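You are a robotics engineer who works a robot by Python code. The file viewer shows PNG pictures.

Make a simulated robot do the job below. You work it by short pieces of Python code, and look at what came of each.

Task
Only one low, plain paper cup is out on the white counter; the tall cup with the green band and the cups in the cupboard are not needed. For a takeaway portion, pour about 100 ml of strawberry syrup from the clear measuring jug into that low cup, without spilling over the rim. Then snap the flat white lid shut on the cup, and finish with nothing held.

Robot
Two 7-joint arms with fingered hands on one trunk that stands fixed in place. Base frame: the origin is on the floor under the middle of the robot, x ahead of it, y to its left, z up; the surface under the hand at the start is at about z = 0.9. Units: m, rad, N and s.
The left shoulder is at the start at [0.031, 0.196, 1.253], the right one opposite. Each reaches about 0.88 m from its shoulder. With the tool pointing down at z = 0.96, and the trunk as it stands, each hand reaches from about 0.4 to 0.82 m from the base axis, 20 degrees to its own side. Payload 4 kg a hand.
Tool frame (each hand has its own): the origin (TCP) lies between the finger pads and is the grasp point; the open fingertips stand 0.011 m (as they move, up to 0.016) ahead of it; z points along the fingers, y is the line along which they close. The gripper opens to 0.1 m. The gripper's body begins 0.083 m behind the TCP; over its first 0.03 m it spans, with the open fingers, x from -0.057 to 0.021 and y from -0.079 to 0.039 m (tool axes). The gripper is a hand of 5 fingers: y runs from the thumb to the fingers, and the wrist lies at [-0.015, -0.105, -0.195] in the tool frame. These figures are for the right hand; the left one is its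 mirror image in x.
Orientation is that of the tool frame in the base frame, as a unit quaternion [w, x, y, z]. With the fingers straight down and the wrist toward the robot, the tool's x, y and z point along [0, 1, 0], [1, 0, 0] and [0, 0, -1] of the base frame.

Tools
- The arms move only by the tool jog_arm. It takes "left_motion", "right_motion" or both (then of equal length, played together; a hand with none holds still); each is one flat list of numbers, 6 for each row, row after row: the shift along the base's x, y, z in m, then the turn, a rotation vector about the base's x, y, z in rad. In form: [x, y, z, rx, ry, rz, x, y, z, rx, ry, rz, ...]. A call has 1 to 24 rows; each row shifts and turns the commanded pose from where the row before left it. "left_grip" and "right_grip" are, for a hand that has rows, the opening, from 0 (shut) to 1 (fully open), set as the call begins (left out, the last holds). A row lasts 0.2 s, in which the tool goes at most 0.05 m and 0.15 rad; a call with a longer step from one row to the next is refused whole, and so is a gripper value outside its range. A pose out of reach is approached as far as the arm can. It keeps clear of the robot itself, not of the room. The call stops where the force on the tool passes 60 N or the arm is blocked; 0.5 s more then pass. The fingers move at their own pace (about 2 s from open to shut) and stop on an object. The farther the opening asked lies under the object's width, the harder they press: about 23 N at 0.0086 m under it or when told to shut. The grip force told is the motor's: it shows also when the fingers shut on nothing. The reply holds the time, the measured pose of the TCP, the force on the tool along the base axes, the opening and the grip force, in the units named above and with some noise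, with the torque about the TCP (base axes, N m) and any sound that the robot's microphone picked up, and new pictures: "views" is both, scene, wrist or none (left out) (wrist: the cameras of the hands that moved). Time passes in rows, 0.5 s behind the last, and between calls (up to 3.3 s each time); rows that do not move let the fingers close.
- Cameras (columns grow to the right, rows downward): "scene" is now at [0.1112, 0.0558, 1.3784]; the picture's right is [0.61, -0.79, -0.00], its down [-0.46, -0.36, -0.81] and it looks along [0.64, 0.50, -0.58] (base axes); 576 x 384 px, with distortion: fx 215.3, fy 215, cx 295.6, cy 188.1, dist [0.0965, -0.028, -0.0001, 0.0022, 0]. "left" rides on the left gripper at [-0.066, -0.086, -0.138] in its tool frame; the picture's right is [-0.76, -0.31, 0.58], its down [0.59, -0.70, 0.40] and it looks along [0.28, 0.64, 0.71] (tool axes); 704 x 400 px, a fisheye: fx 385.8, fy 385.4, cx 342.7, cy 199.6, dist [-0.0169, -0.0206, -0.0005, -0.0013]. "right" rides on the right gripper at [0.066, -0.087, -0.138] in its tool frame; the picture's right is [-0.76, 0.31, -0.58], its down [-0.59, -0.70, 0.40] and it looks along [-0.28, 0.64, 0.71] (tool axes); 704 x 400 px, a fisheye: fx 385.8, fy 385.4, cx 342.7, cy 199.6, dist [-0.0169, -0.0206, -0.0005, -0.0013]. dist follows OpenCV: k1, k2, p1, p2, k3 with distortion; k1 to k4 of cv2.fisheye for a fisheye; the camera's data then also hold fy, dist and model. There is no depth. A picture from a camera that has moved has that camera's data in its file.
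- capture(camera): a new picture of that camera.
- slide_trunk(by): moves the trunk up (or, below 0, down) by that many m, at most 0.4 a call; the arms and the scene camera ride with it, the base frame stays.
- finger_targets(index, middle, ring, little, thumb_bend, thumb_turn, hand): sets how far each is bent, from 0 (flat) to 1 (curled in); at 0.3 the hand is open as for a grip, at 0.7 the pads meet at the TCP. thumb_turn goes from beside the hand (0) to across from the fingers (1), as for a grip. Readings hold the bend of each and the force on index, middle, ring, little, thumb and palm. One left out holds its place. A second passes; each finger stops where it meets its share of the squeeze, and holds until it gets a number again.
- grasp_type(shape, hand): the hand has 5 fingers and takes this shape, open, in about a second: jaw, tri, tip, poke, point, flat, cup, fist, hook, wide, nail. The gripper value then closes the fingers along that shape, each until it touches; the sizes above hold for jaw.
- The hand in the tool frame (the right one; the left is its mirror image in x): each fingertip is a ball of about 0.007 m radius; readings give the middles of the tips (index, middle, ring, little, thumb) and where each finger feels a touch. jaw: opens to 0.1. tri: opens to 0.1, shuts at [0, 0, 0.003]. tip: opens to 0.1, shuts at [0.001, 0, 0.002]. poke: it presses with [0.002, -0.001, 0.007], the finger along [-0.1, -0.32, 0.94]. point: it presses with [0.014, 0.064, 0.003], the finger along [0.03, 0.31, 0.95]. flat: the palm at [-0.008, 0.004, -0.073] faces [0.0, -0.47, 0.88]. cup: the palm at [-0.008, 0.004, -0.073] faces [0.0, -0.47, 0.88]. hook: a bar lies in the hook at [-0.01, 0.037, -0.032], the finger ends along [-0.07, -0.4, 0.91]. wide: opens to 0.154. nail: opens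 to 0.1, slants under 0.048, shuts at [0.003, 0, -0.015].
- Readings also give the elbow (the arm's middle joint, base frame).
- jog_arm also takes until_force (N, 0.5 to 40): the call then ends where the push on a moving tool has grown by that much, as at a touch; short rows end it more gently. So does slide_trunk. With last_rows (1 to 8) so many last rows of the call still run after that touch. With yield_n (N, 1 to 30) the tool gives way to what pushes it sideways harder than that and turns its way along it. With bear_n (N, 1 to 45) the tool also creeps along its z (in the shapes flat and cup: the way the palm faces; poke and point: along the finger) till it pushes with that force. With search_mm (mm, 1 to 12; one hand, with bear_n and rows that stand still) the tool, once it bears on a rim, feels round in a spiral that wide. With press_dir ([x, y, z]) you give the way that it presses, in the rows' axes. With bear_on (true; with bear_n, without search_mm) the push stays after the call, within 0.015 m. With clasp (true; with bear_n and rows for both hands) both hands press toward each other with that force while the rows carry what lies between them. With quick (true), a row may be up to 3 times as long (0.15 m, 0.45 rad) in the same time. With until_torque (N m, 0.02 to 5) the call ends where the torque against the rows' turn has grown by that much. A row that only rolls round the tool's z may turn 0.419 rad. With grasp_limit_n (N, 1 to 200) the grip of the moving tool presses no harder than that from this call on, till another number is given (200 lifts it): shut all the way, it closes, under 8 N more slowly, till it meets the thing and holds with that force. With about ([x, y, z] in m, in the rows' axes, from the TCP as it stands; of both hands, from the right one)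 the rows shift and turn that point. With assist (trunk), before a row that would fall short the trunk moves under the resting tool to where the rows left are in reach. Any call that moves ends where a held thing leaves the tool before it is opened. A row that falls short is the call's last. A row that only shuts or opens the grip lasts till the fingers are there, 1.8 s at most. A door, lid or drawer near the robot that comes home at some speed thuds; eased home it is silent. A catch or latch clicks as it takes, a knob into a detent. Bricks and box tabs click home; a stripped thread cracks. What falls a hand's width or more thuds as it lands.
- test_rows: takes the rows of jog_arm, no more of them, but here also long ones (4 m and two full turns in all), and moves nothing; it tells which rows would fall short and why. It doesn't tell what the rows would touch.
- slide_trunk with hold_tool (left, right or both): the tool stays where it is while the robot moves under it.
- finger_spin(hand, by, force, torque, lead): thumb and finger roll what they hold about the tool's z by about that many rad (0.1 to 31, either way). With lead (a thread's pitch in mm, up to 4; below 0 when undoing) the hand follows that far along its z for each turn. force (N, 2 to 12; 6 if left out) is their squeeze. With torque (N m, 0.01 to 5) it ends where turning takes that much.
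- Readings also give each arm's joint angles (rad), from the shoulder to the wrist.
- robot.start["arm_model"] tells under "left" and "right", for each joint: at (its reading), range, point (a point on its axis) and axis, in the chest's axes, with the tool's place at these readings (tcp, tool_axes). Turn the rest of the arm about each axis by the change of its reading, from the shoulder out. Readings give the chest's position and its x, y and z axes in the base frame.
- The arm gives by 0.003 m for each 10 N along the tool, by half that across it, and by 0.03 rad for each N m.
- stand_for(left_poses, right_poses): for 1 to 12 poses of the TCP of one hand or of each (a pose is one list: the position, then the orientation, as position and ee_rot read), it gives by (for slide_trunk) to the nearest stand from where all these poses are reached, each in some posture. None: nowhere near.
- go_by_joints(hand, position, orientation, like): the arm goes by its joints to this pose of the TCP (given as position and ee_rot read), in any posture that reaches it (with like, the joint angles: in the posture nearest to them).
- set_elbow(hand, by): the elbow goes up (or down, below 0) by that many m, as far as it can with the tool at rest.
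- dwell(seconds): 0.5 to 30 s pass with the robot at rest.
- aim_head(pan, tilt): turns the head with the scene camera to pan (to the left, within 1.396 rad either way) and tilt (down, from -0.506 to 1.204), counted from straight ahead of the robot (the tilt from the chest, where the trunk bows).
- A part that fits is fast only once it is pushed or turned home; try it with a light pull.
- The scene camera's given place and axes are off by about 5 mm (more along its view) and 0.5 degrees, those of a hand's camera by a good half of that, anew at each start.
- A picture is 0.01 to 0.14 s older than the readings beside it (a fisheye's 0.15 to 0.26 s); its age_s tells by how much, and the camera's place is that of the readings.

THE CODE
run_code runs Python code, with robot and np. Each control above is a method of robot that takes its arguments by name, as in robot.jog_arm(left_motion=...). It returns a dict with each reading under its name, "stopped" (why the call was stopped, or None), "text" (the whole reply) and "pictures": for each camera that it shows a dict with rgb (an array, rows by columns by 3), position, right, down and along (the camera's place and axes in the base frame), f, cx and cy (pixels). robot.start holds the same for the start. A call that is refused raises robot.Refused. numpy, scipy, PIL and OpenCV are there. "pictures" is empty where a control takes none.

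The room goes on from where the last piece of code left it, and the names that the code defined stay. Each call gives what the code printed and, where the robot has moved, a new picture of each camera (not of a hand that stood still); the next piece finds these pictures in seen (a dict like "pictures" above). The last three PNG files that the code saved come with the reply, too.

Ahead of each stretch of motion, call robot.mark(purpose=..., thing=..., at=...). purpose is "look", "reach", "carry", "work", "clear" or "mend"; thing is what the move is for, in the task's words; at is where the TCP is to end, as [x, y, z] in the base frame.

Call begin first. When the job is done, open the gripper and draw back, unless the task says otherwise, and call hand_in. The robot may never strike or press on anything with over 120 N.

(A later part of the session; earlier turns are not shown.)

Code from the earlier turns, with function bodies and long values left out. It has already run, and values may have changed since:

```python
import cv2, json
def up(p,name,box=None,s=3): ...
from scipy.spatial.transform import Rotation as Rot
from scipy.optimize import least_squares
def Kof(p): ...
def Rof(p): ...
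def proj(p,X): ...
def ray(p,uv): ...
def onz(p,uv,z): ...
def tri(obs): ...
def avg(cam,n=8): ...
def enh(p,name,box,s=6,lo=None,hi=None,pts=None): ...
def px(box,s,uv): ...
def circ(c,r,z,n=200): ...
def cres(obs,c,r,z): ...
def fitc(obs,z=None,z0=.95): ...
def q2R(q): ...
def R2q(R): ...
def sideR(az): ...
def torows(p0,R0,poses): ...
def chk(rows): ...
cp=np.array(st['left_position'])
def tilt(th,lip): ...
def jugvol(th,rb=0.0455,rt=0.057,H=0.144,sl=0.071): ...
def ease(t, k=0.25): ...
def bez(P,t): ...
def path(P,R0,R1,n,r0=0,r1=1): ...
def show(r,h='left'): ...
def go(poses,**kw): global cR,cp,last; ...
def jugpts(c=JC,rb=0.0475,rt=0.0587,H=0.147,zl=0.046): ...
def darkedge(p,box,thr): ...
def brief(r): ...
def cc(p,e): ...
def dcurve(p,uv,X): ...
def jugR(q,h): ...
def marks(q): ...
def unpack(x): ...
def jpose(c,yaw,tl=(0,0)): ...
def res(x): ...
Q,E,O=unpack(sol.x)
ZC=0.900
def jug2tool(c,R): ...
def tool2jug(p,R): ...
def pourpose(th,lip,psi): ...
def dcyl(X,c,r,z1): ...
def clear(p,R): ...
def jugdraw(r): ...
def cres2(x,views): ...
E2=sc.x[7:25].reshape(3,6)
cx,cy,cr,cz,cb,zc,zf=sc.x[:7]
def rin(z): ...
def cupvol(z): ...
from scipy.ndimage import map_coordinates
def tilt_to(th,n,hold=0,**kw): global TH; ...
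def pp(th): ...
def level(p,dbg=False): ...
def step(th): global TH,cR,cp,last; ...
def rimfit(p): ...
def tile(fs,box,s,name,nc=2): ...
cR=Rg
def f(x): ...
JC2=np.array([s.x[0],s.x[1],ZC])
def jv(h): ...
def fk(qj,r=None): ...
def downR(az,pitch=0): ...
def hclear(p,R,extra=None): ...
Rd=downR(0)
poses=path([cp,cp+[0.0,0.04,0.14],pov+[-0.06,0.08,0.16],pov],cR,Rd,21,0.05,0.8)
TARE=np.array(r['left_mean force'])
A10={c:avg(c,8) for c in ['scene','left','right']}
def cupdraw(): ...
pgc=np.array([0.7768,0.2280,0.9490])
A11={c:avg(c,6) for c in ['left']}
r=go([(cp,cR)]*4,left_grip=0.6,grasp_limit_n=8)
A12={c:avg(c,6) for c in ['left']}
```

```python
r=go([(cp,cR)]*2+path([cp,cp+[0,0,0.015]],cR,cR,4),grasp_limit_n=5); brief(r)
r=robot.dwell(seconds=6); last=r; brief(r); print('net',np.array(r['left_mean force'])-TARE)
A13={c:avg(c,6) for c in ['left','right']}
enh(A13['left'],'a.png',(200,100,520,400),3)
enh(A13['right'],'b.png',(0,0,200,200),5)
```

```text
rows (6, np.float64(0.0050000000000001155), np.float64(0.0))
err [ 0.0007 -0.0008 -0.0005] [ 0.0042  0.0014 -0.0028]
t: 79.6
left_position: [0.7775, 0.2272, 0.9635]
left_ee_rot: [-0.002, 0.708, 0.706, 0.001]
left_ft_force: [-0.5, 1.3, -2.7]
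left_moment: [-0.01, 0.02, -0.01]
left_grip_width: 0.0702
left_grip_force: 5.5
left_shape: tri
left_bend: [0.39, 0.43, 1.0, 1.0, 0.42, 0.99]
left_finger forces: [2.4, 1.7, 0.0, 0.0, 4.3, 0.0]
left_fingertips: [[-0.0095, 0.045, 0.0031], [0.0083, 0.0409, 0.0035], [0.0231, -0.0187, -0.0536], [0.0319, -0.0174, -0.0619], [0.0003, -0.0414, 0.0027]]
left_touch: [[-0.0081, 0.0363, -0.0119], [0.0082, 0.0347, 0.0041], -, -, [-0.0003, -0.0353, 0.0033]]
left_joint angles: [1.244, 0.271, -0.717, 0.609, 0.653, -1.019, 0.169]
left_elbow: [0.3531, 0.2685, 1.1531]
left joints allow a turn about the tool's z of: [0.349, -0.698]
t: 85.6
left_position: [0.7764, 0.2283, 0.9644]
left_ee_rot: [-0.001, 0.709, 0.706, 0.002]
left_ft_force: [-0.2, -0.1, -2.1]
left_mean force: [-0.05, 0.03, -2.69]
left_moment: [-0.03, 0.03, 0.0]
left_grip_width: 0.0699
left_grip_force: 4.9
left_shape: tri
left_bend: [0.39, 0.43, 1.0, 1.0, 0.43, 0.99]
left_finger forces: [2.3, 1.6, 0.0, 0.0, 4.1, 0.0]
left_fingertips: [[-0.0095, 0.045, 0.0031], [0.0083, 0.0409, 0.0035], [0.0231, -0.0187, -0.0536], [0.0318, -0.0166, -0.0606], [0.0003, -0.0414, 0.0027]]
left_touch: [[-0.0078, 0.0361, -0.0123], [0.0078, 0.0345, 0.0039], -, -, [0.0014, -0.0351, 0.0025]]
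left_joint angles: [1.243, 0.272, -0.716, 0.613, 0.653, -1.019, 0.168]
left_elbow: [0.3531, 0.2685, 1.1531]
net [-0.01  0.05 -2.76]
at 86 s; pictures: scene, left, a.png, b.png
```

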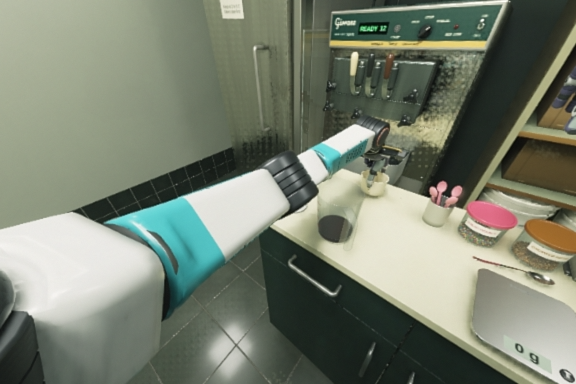

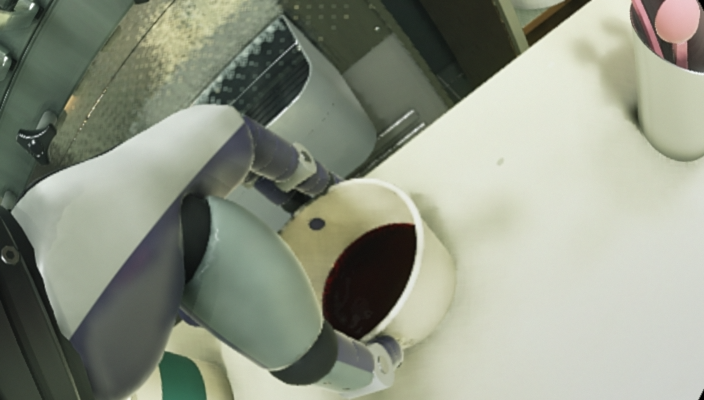

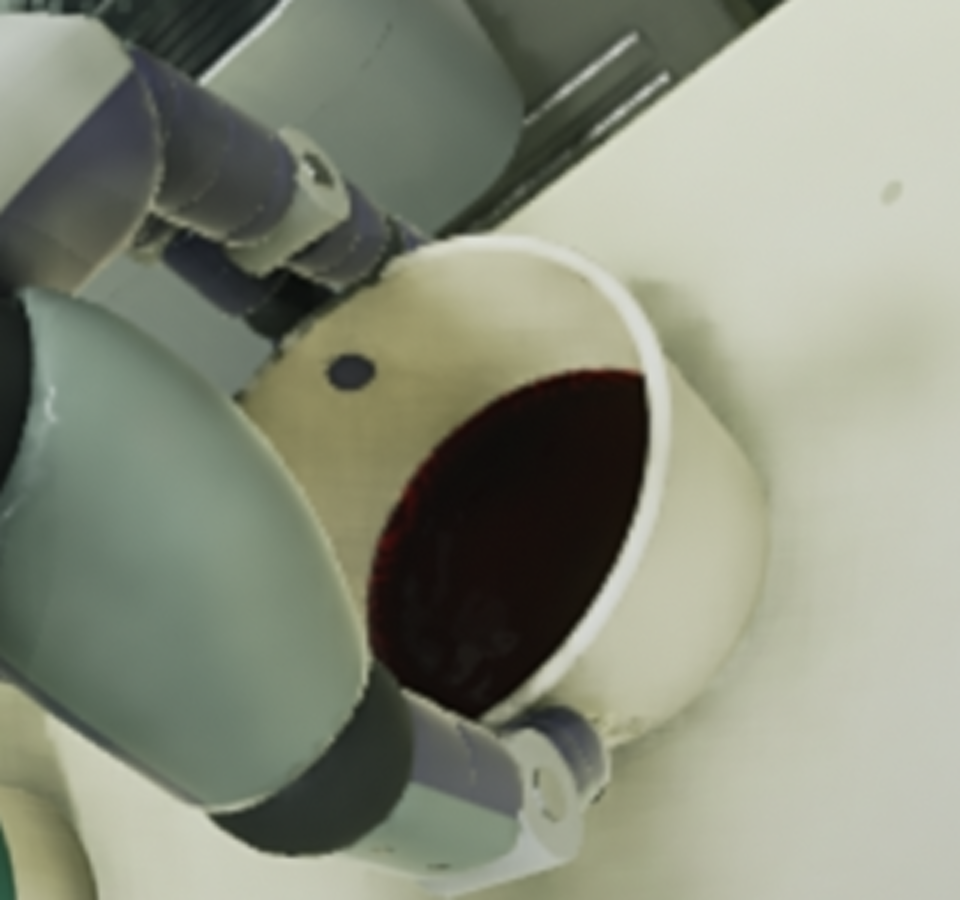

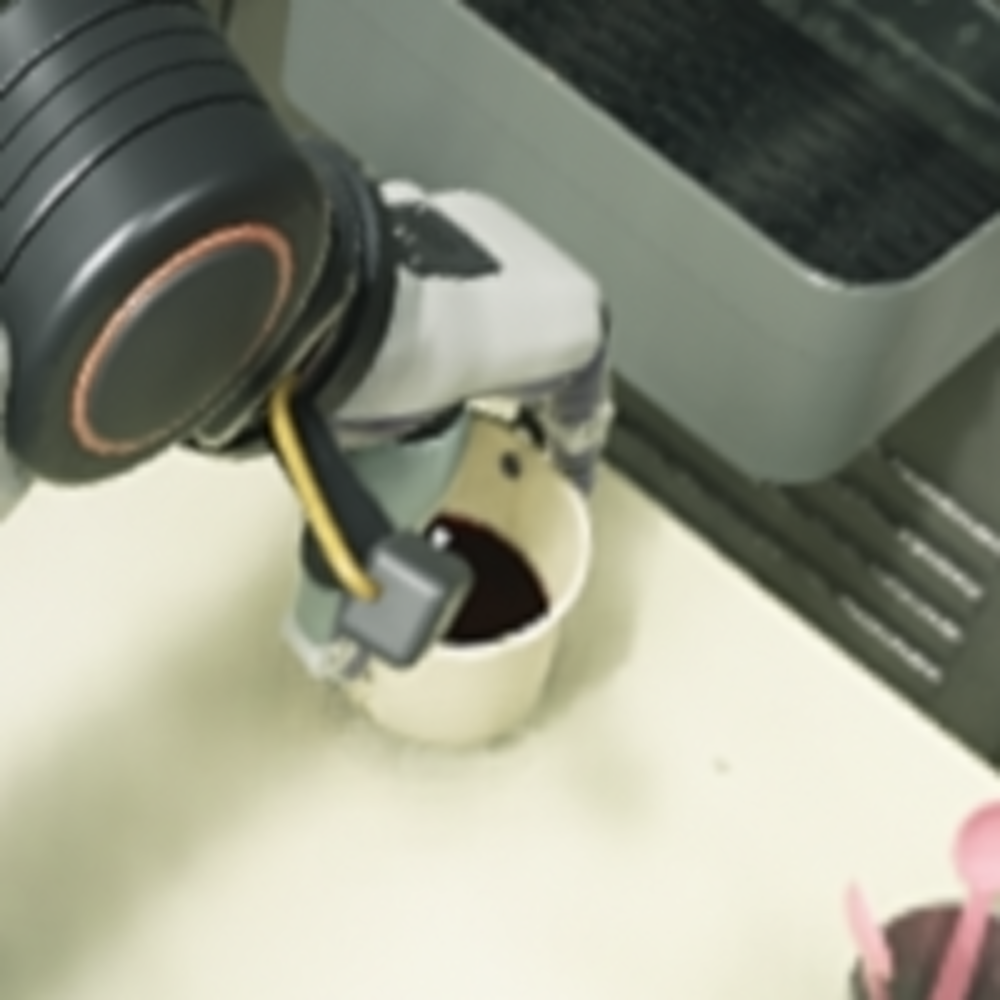

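```python
# cup pose in the hand
bc=(200,100,520,400)
rim13=px(bc,3,[(400,262),(450,246),(510,241),(570,259),(620,298),(652,360),(660,440),(645,520),(605,605),(555,675),(500,712),(290,345),(340,300)])
base13=px(bc,3,[(762,490),(770,540),(757,600),(725,665),(680,712)])
tp,tR=np.array(last['left_position']),q2R(last['left_ee_rot']); l13=cc(A13['left'],E2[0])
def cupring(x,tp,tR):
    a=np.linspace(0,2*np.pi,200,endpoint=False); Rc=Rot.from_rotvec([x[3],x[4],0])
    rim=np.c_[(cr+x[5])*np.cos(a),(cr-x[5])*np.sin(a),0*a]; base=np.c_[cb*np.cos(a),cb*np.sin(a),0*a+cz-zc]
    return [tR.apply(Rc.apply(X)+x[:3])+tp for X in (rim,base)]
def f(x):
    a,b=cupring(x,tp,tR); return np.r_[dcurve(l13,rim13,a),dcurve(l13,base13,b),(x[2]+.011)/.002,x[3:5]/.05]
s=least_squares(f,[0,0,-.011,0,0,.004],x_scale=.01); CX=s.x; print(CX,np.std(s.fun))
LIPC=np.array([CX[0]-cr-CX[5],CX[1],CX[2]])
AZ=-20.; pdc=np.array([np.cos(np.radians(AZ-90)),np.sin(np.radians(AZ-90)),0])
def cpz(th):
    t=np.radians(th); R=Rot.from_rotvec(np.cross([0,0,1],pdc)*t)*downR(AZ)
    lip=np.array([JC2[0],JC2[1],1.047+0.014+max(0.06*np.cos(t)-0.010*np.sin(t),0.006)])+0.008*pdc
    return lip-R.apply(LIPC),R
cupc=np.concatenate(cupring(CX,np.zeros(3),Rot.identity()))
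for th in (0,15,30,45,60,75,85): print(th,cpz(th)[0],hclear(*cpz(th),cupc))
pe,Re=cpz(15)
poses=path([cp,cp+[-0.02,0,0.13],pe+[0.13,0,0.03],pe],cR,Re,18,0.3,1.0)
for p,R in poses: print(p,hclear(p,R,cupc))
print(chk(torows(cp,cR,poses)),robot.test_rows(left_motion=torows(cp,cR,poses+[cpz(45),cpz(80)]))['text'])
```

```text
[ 0.0074  0.0018 -0.0053 -0.1161 -0.1371  0.0073] 1.3570293273970893
0 [0.5498 0.275  1.1157] [0.1564 0.0096 0.1761 0.2049]
15 [0.5497 0.2749 1.1225] [0.1652 0.0182 0.1884 0.2073]
30 [0.5487 0.272  1.1251] [0.1648 0.0178 0.1952 0.2069]
45 [0.5467 0.2666 1.1234] [0.1633 0.0163 0.1993 0.2004]
60 [0.5439 0.2589 1.1174] [0.1614 0.0144 0.2049 0.1925]
75 [0.5405 0.2495 1.1077] [0.1596 0.0126 0.2104 0.1815]
85 [0.538  0.2426 1.1099] [0.1422 0.0211 0.2174 0.1775]
[0.7763 0.228  0.9672] [0.0079 0.0846 0.0943 0.0903]
[0.7746 0.2281 0.9766] [0.0173 0.0931 0.0943 0.0928]
[0.7714 0.2287 0.9917] [0.0324 0.1022 0.0939 0.0932]
[0.7659 0.2302 1.0116] [0.0523 0.0968 0.093  0.0946]
[0.7575 0.233  1.0344] [0.0751 0.0905 0.0915 0.0975]
[0.747  0.2368 1.0554] [0.0962 0.0798 0.0923 0.1035]
[0.7347 0.2413 1.0739] [0.1149 0.0693 0.0974 0.1134]
[0.7205 0.2463 1.0899] [0.1313 0.0623 0.1055 0.1209]
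[0.7045 0.2515 1.1033] [0.1452 0.0593 0.1121 0.1302]
[0.6867 0.2566 1.114 ] [0.1564 0.0602 0.1185 0.1414]
[0.6671 0.2616 1.122 ] [0.1649 0.0472 0.1271 0.1542]
[0.6457 0.2661 1.1274] [0.1705 0.0325 0.1376 0.1659]
[0.6225 0.2699 1.13  ] [0.1732 0.0262 0.1499 0.1754]
[0.5983 0.2727 1.1298] [0.173  0.026  0.1638 0.1856]
[0.5777 0.2742 1.1277] [0.1708 0.0238 0.1737 0.1945]
[0.5624 0.2748 1.1252] [0.168  0.021  0.1816 0.2014]
[0.5529 0.2749 1.1232] [0.166  0.019  0.1867 0.2058]
[0.5497 0.2749 1.1225] [0.1652 0.0182 0.1884 0.2073]
(18, np.float64(0.02447287319778556), np.float64(0.04608799580318003)) every row is in reach
left fingertips at the last pose, as now bent (base frame): [[0.582, 0.233, 1.1], [0.58, 0.238, 1.118], [0.505, 0.207, 1.141], [0.505, 0.201, 1.151], [0.502, 0.264, 1.109]]
at 87 s; pictures: scene
```

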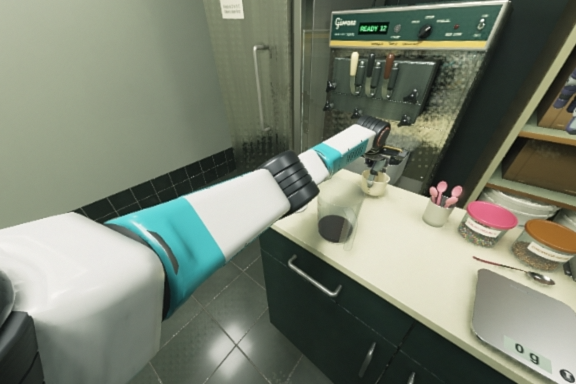

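```python
CX=np.array([0.001,0,-0.011,0,0,0.003]); LIPC=np.array([-0.0445,0,-0.011]); cupc=np.concatenate(cupring(CX,np.zeros(3),Rot.identity()))
pe,Re=cpz(15)
poses=path([cp,cp+[-0.02,0,0.13],pe+[0.13,0,0.03],pe],cR,Re,20,0.4,1.0)
print(np.min([hclear(p,R,cupc) for p,R in poses],0))
robot.mark(purpose='mend',thing='surplus strawberry syrup, poured back from the low cup into the jug',at=[float(v) for v in cpz(45)[0]])
r=go(poses); brief(r)
r=robot.dwell(seconds=4); last=r; print('net',np.array(r['left_mean force'])-TARE,r['left_grip_width'])
A14={c:avg(c,6) for c in ['left','scene']}
def jd(): return [circ(JC2,Q['rt'],ZC+Q['H']),circ(JC2,.049,ZC+.0192),np.array([cp+cR.apply(LIPC)+[0,0,-d] for d in np.arange(0,.19,.005)])]
enh(cc(A14['left'],E2[0]),'a.png',(200,60,704,400),3,pts=jd())
enh(cc(A14['scene'],E2[2]),'b.png',(260,90,420,270),6,pts=jd())
```

```text
[0.0186 0.0146 0.0909 0.09  ]
rows (20, np.float64(0.021805623881920557), np.float64(0.0483923955933391))
err [ 0.0008  0.0017 -0.0006] [-0.0018 -0.0036 -0.0026]
t: 92.5
left_position: [0.553, 0.2783, 1.1167]
left_ee_rot: [-0.073, 0.813, 0.568, 0.108]
left_ft_force: [0.5, 0.4, -3.5]
left_moment: [0.0, -0.01, -0.02]
left_grip_width: 0.0691
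left_grip_force: 5.1
left_shape: tri
left_bend: [0.41, 0.43, 1.0, 1.0, 0.43, 0.99]
left_finger forces: [3.1, 1.3, 0.0, 0.0, 4.5, 0.1]
left_fingertips: [[-0.0089, 0.0442, 0.0029], [0.009, 0.0394, 0.0043], [0.0231, -0.0187, -0.0536], [0.0318, -0.0166, -0.0606], [0.0003, -0.0414, 0.0027]]
left_touch: [[-0.0084, 0.0353, -0.011], [0.009, 0.0327, 0.0035], -, -, [0.001, -0.0358, 0.0026]]
left_joint angles: [1.021, 0.916, -0.616, 1.946, 0.916, -1.588, 0.232]
left_elbow: [0.2291, 0.4589, 1.1483]
left joints allow a turn about the tool's z of: [3.142, -2.618]
net [ 0.17 -0.03 -2.67] 0.069
at 97 s; pictures: scene, left, a.png, b.png
```

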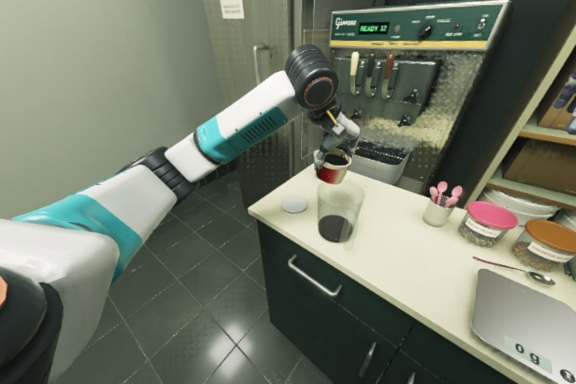

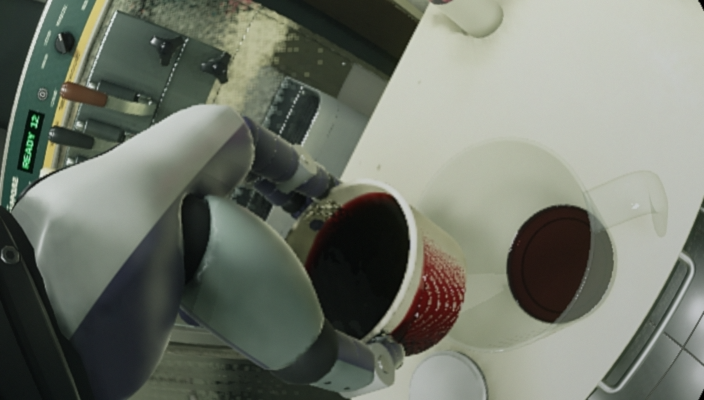

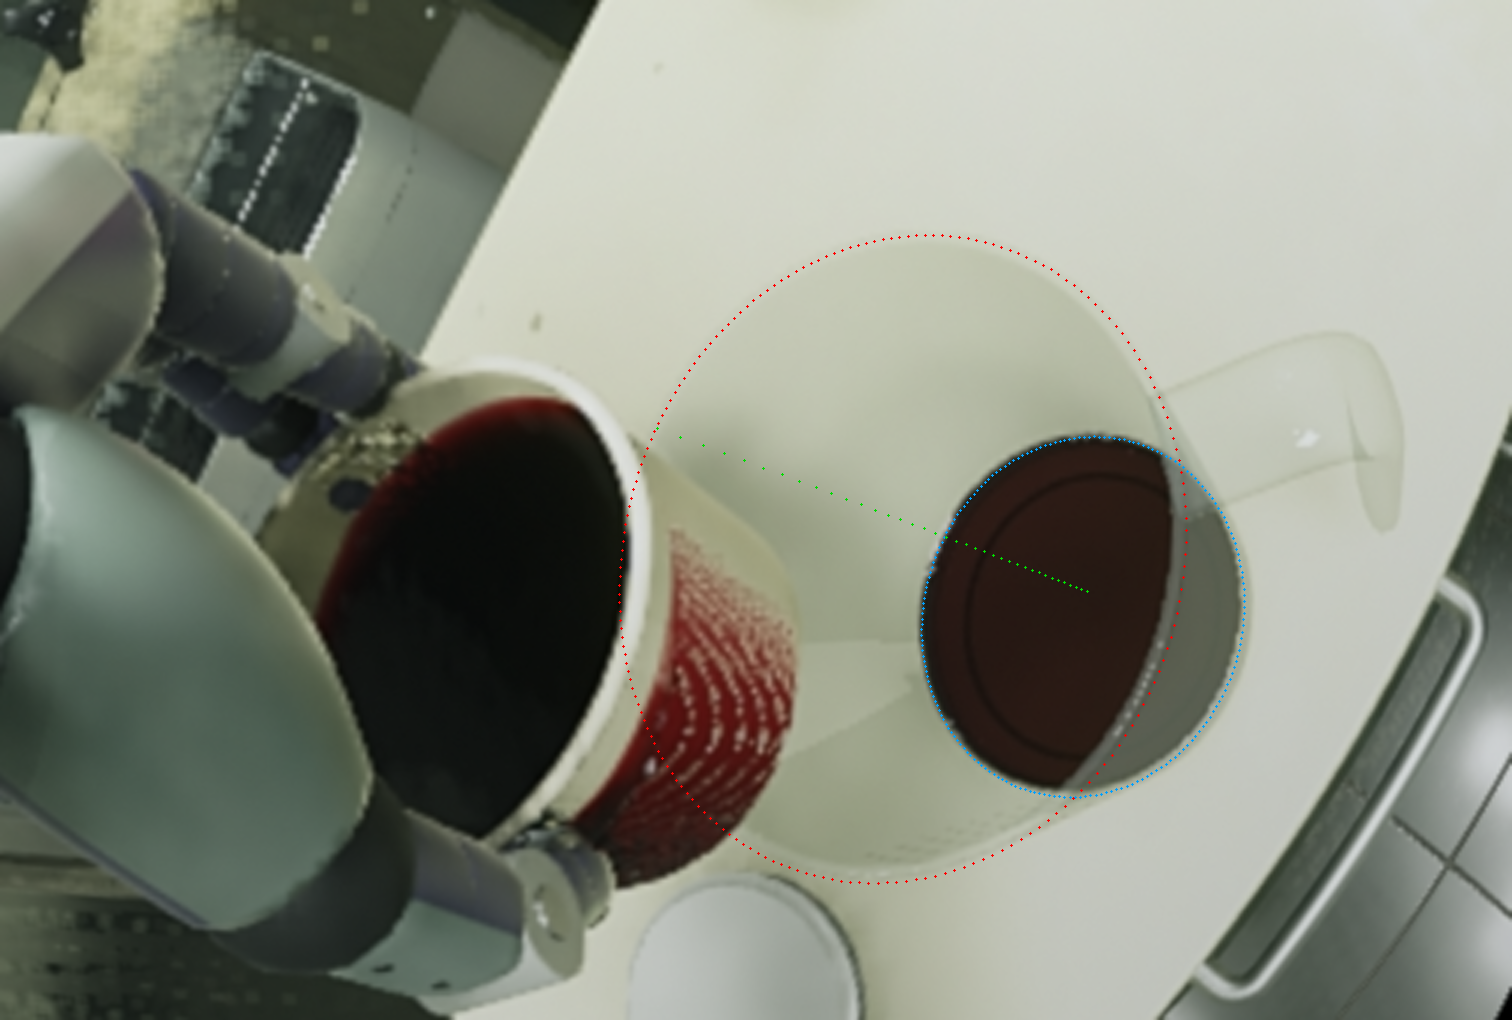

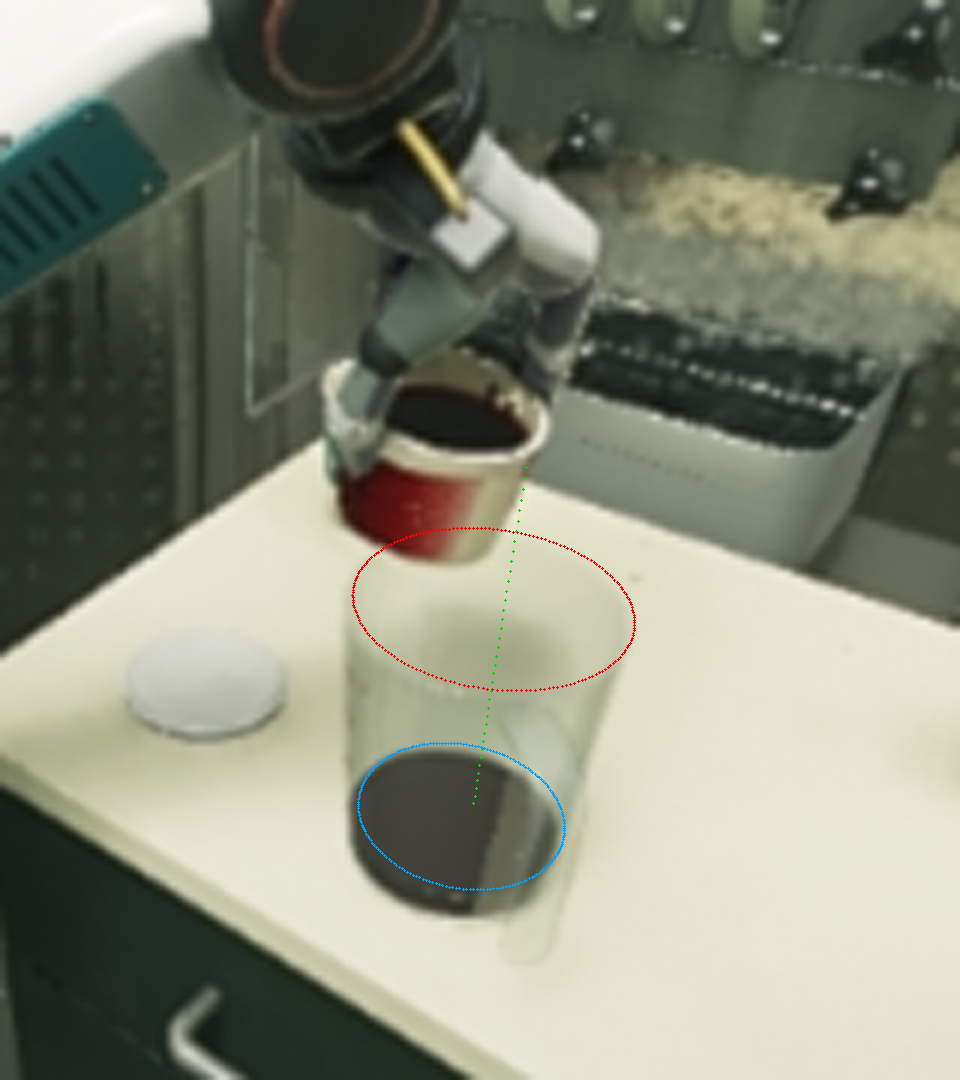

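```python
def cupV(th,head=0.):
    zs=np.linspace(zf,cz+.001,400); rr=rin(zs); t=np.radians(th)
    s0=rin(cz)-((cz+.001-zs)*np.cos(t)+head)/np.sin(t); u=np.clip(s0/rr,-1,1)
    return (rr*rr*(np.arccos(u)-u*np.sqrt(1-u*u))).mean()*(cz+.001-zf)*1e6
for th in range(15,58,3): print(th,round(cupV(th)),round(cupV(th,.003)))
TC=15.
def ctilt(th,n,hold=0):
    global TC
    ths=TC+(th-TC)*ease(np.arange(1,n+1)/n); poses=[cpz(t) for t in ths]; poses+=[poses[-1]]*hold
    r=go(poses,views='both'); TC=th; print('t',r['t'],'th',TC,r.get('left_mean force'),r['left_grip_width'],r['left_finger forces'],r['stopped']); return r
def weigh(s):
    global last
    r=robot.dwell(seconds=s); last=r; w=-(r['left_mean force'][2]-TARE[2]); print('t',r['t'],'W',round(w,2),r['left_mean force'],r['left_grip_width']); return w
r=ctilt(34,20); enh(r['pictures']['left'],'a.png',(200,60,704,400),2)
weigh(2); w=weigh(4)
A15={c:avg(c,3) for c in ['left','scene']}
enh(A15['left'],'b.png',(200,60,704,400),3)
enh(A15['scene'],'c.png',(260,90,420,270),5)
```

```text
15 204 219
18 192 208
21 180 196
24 168 184
27 155 171
30 142 159
33 128 145
36 114 131
39 100 117
42 87 103
45 75 90
48 64 79
51 55 68
54 47 59
57 39 51
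rows (20, np.float64(0.0003828855792711387), np.float64(0.022107503858594977))
err [0.0002 0.0004 0.0003] [-0.0043  0.001  -0.0018]
t 104.8 th 34 None 0.069 [2.9, 1.5, 0.0, 0.0, 4.6, 0.0] None
t 107.2 W 2.62 [-0.15, 0.1, -2.55] 0.069
t 111.2 W 2.72 [-0.07, -0.03, -2.65] 0.069
at 111 s; pictures: scene, left, a.png, b.png, c.png
```

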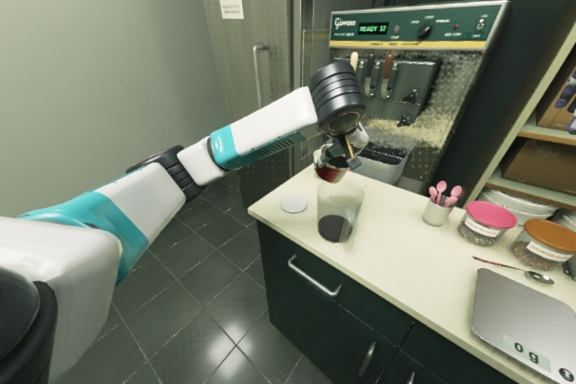

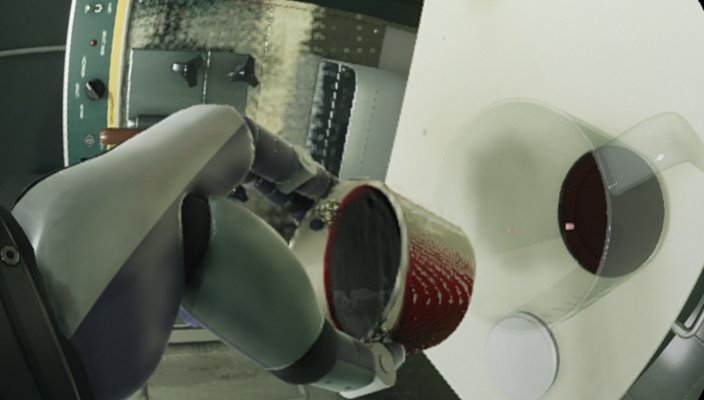

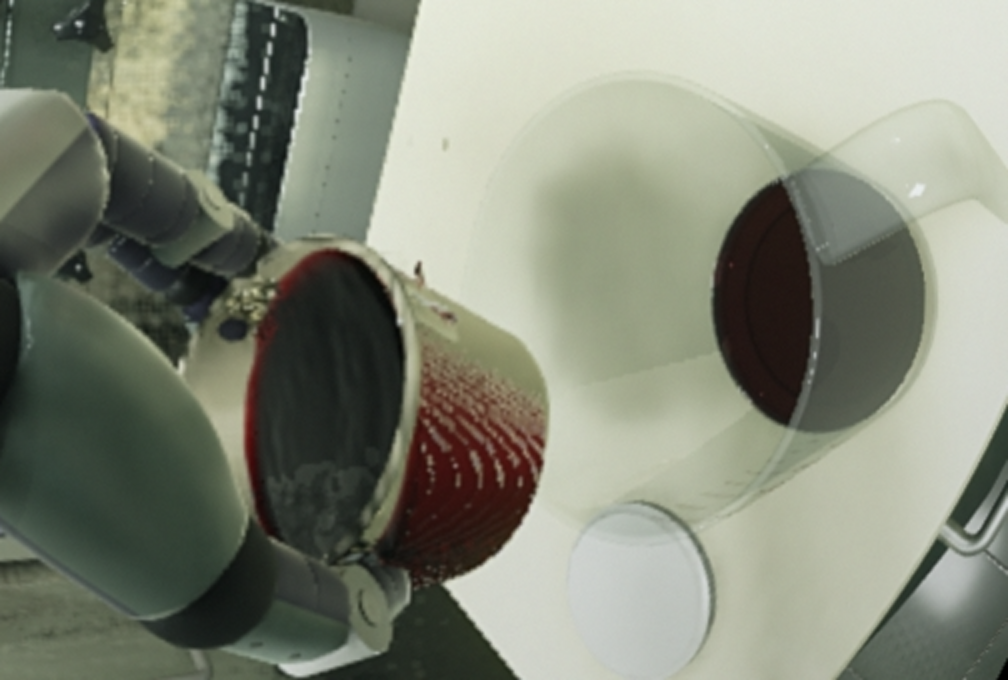

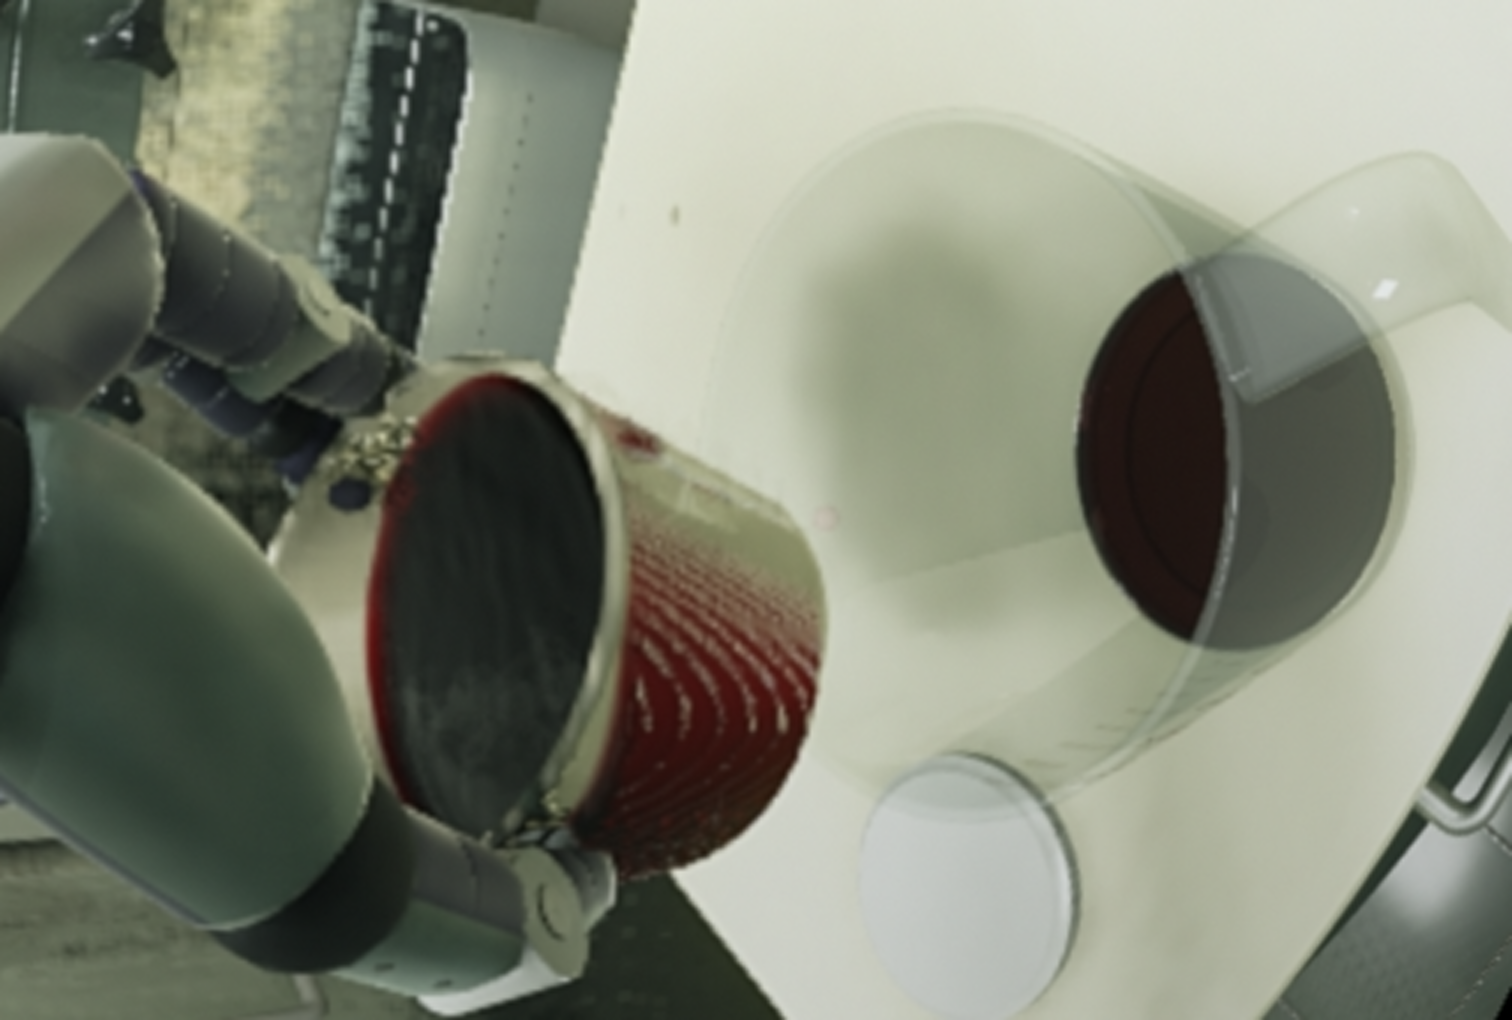

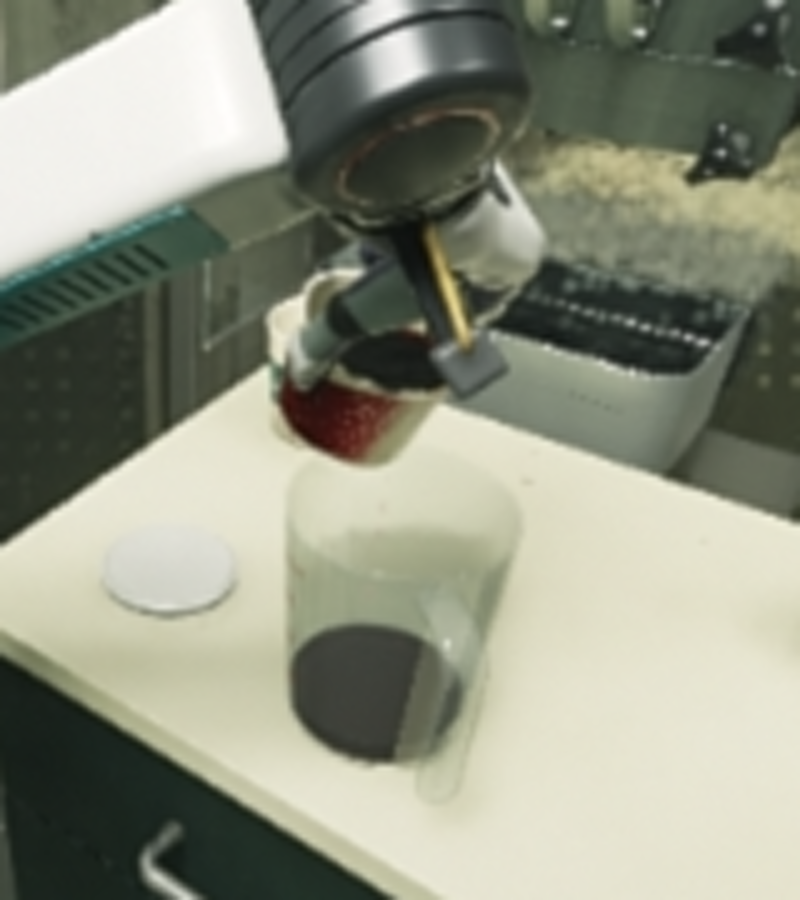

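```python
r=ctilt(47,10); enh(r['pictures']['left'],'a.png',(200,60,704,400),2)
weigh(1.5); pm=robot.capture(camera='left')['pictures']['left']; weigh(1.5); weigh(2); w=weigh(4)
A16={c:avg(c,2) for c in ['left']}
enh(pm,'b.png',(200,60,704,400),2)
enh(A16['left'],'c.png',(200,60,704,400),3)
```

```text
rows (10, np.float64(0.0007355420511232505), np.float64(0.030252373701235347))
err [0.0001 0.0012 0.0004] [-0.0006  0.0018 -0.0004]
t 117.5 th 47 None 0.0688 [2.8, 1.6, 0.0, 0.0, 4.5, 0.0] None
t 119.5 W 2.19 [0.03, 0.17, -2.12] 0.0688
t 121.1 W 2.38 [0.22, 0.0, -2.31] 0.0688
t 123.1 W 2.3 [-0.13, -0.1, -2.23] 0.0688
t 127.1 W 2.41 [-0.04, 0.07, -2.34] 0.0688
at 127 s; pictures: scene, left, a.png, b.png, c.png
```

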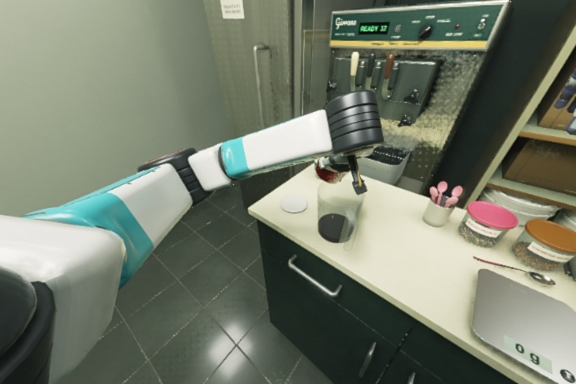

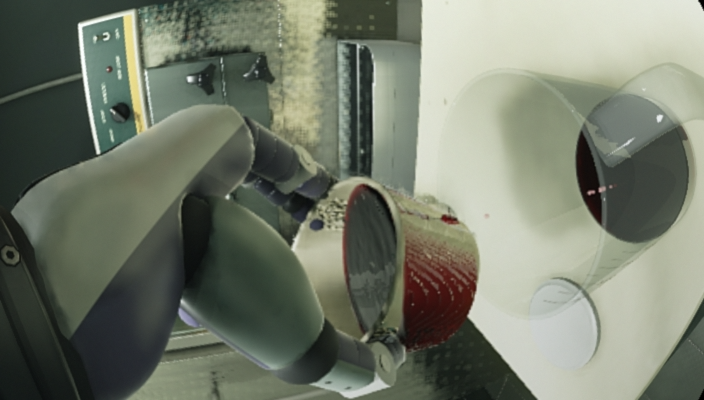

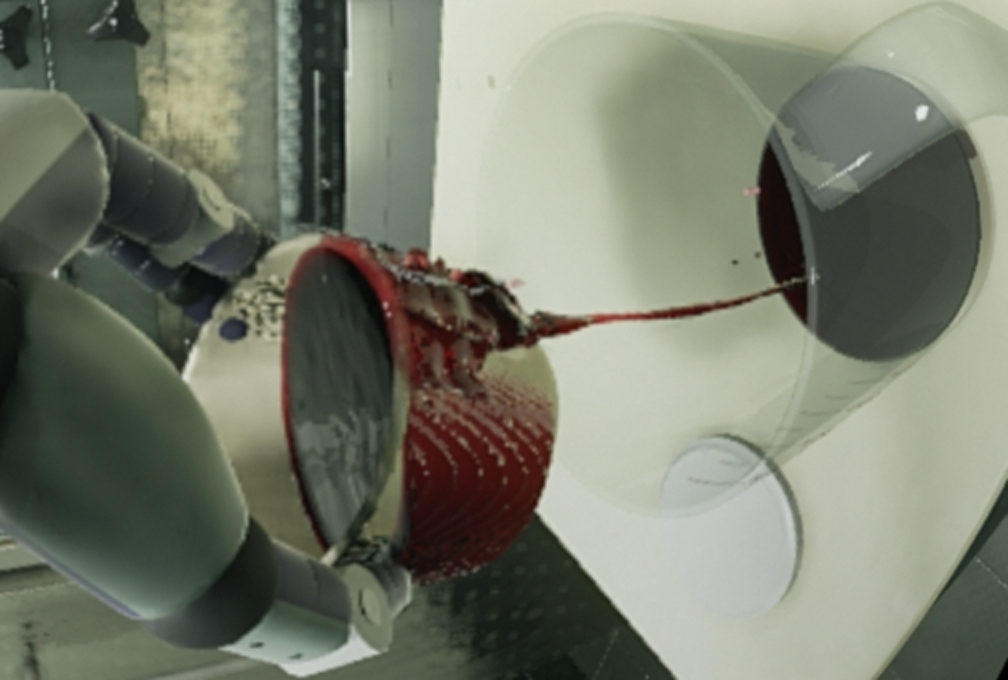

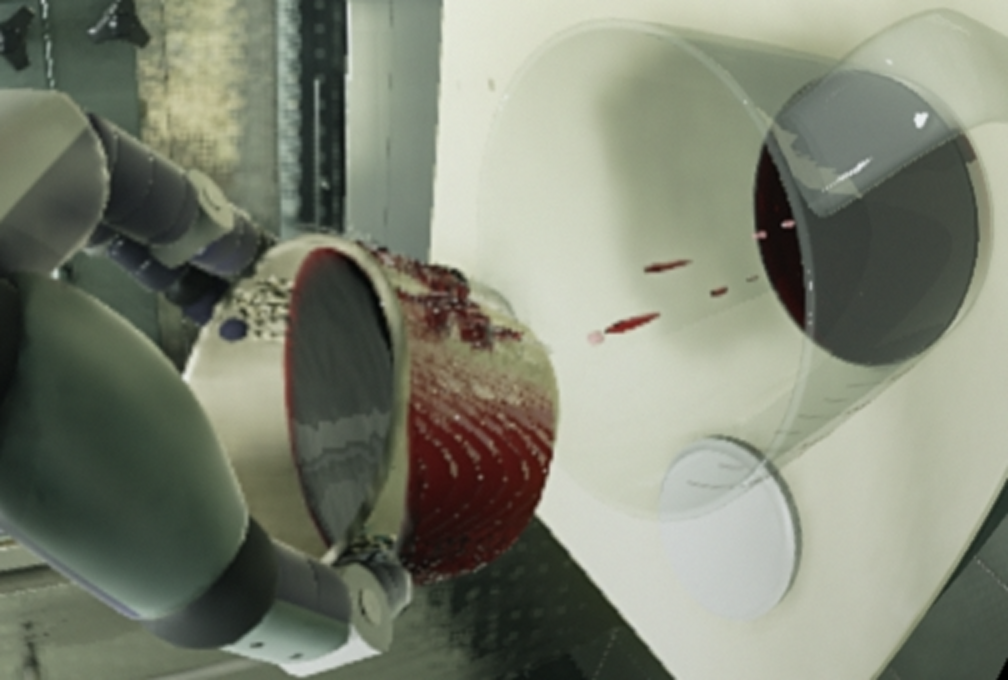

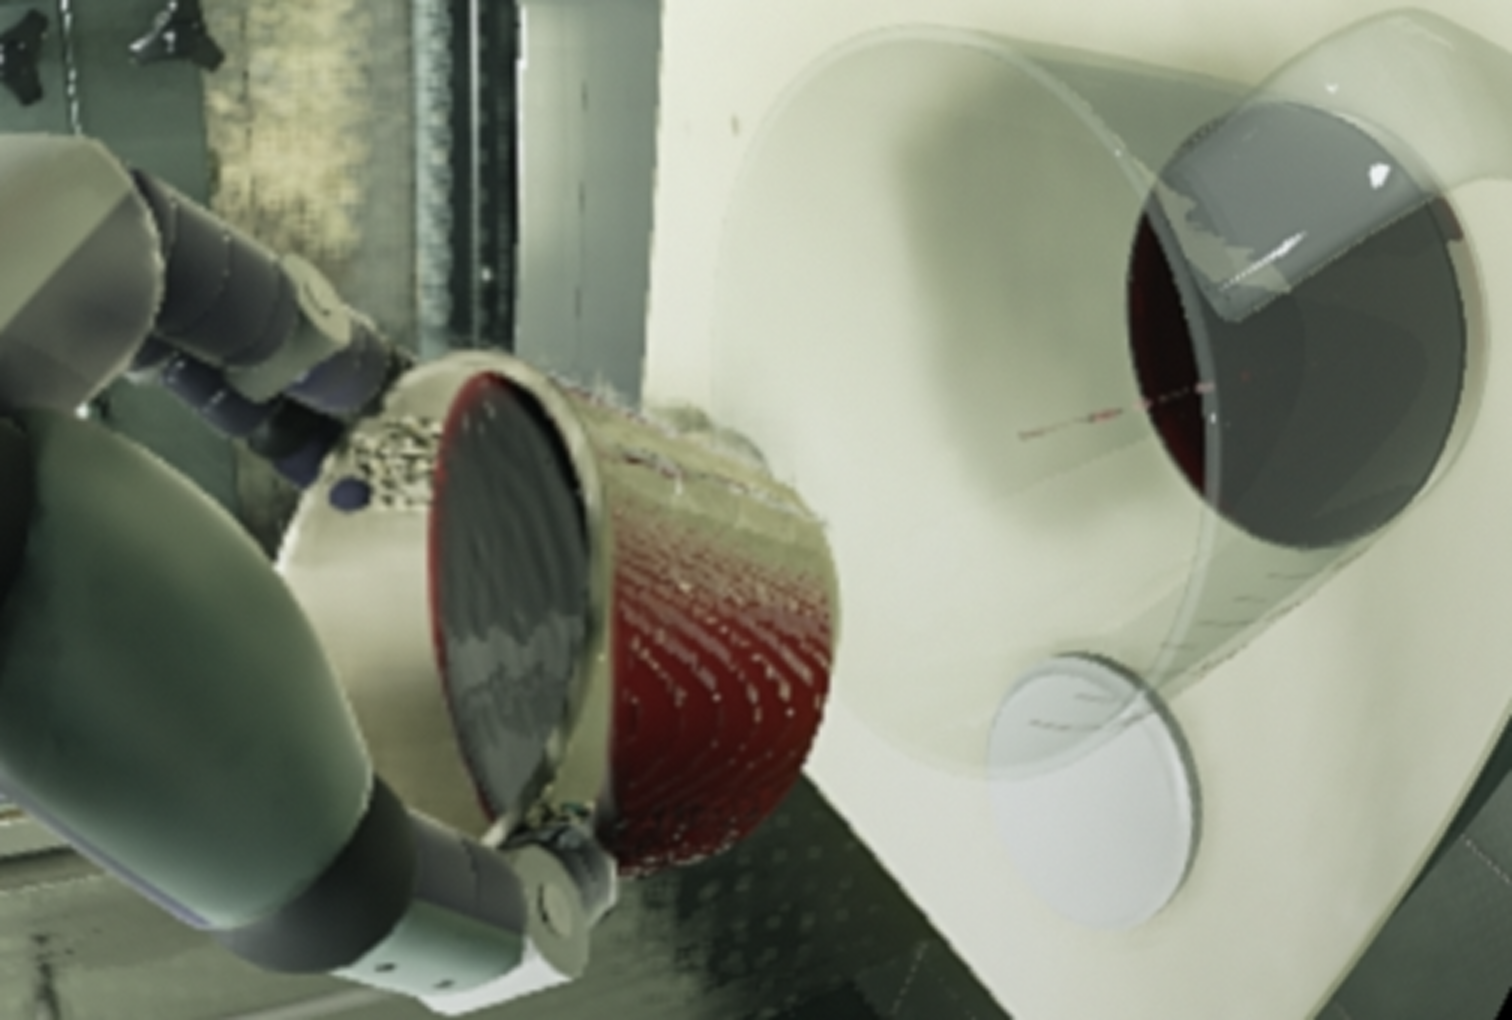

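```python
def jugfit(p,name=None,box=(400,40,704,360)):
    q=cc(p,E2[0]); g=(p['f32'] if 'f32' in p else p['rgb'].astype(np.float32)).mean(2)
    c0=proj(q,[JC2[0],JC2[1],ZC+.022])[0]; pts=[]
    for a in np.linspace(0,2*np.pi,72,endpoint=False):
        rs=np.arange(20,110,.25); u=c0[0]+rs*np.cos(a); v=c0[1]+rs*np.sin(a); val=map_coordinates(g,[v,u],order=1,mode='nearest')
        k=np.where((val>145))[0]
        k=[i for i in k if i+16<len(val) and val[i:i+16].min()>135]
        if not k: continue
        i=k[0]; lo=val[max(i-12,0)]; hi=val[i+12]; j=i-12+np.argmax(val[max(i-12,0):i+12]>(lo+hi)/2); pts.append([u[j],v[j]])
    pts=np.array(pts)
    # far side of the outline = level circle; near side = floor or level circle
    def f(x):
        top=circ(x[:2],0.0479+0.06*x[2],ZC+x[2]); bot=circ(x[:2],0.0479,ZC+0.005)
        H=cv2.convexHull(np.r_[proj(q,top),proj(q,bot)].astype(np.float32))
        return np.array([cv2.pointPolygonTest(H,(float(a),float(b)),True) for a,b in pts])
    s=least_squares(f,[JC2[0],JC2[1],.022],diff_step=None,x_scale=.001,loss='soft_l1',f_scale=.4,jac='3-point',method='trf') if False else None
    from scipy.optimize import minimize
    m=minimize(lambda x:np.sqrt(f(np.array(x)/1000)**2+.1).sum(),[JC2[0]*1000,JC2[1]*1000,22],method='Nelder-Mead',options=dict(xatol=.02,fatol=.01,initial_simplex=np.array([JC2[0]*1000,JC2[1]*1000,22])+np.r_[np.zeros((1,3)),3*np.eye(3)]))
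    x=m.x/1000
    if name: enh(q,name,box,3,pts=[circ(x[:2],0.0479+0.06*x[2],ZC+x[2]),circ(x[:2],0.0479,ZC+0.005)])
    return x,round(jv(x[2]),1),round(float(np.median(np.abs(f(x)))),2)
A17={c:avg(c,6) for c in ['left','scene']}
print(jugfit(A14['left'],'a.png')); print(jugfit(A15['left'])); print(jugfit(A16['left'])); print(jugfit(A17['left'],'b.png'))
enh(A17['scene'],'c.png',(280,130,400,260),7)
```

```text
(array([0.5415, 0.2408, 0.0175]), np.float64(98.3), 0.24)
(array([0.5405, 0.2404, 0.0183]), np.float64(104.3), 1.15)
(array([0.5395, 0.2399, 0.0269]), np.float64(169.9), 0.66)
(array([0.5391, 0.2389, 0.0274]), np.float64(173.5), 1.03)
at 131 s; pictures: a.png, b.png, c.png
```

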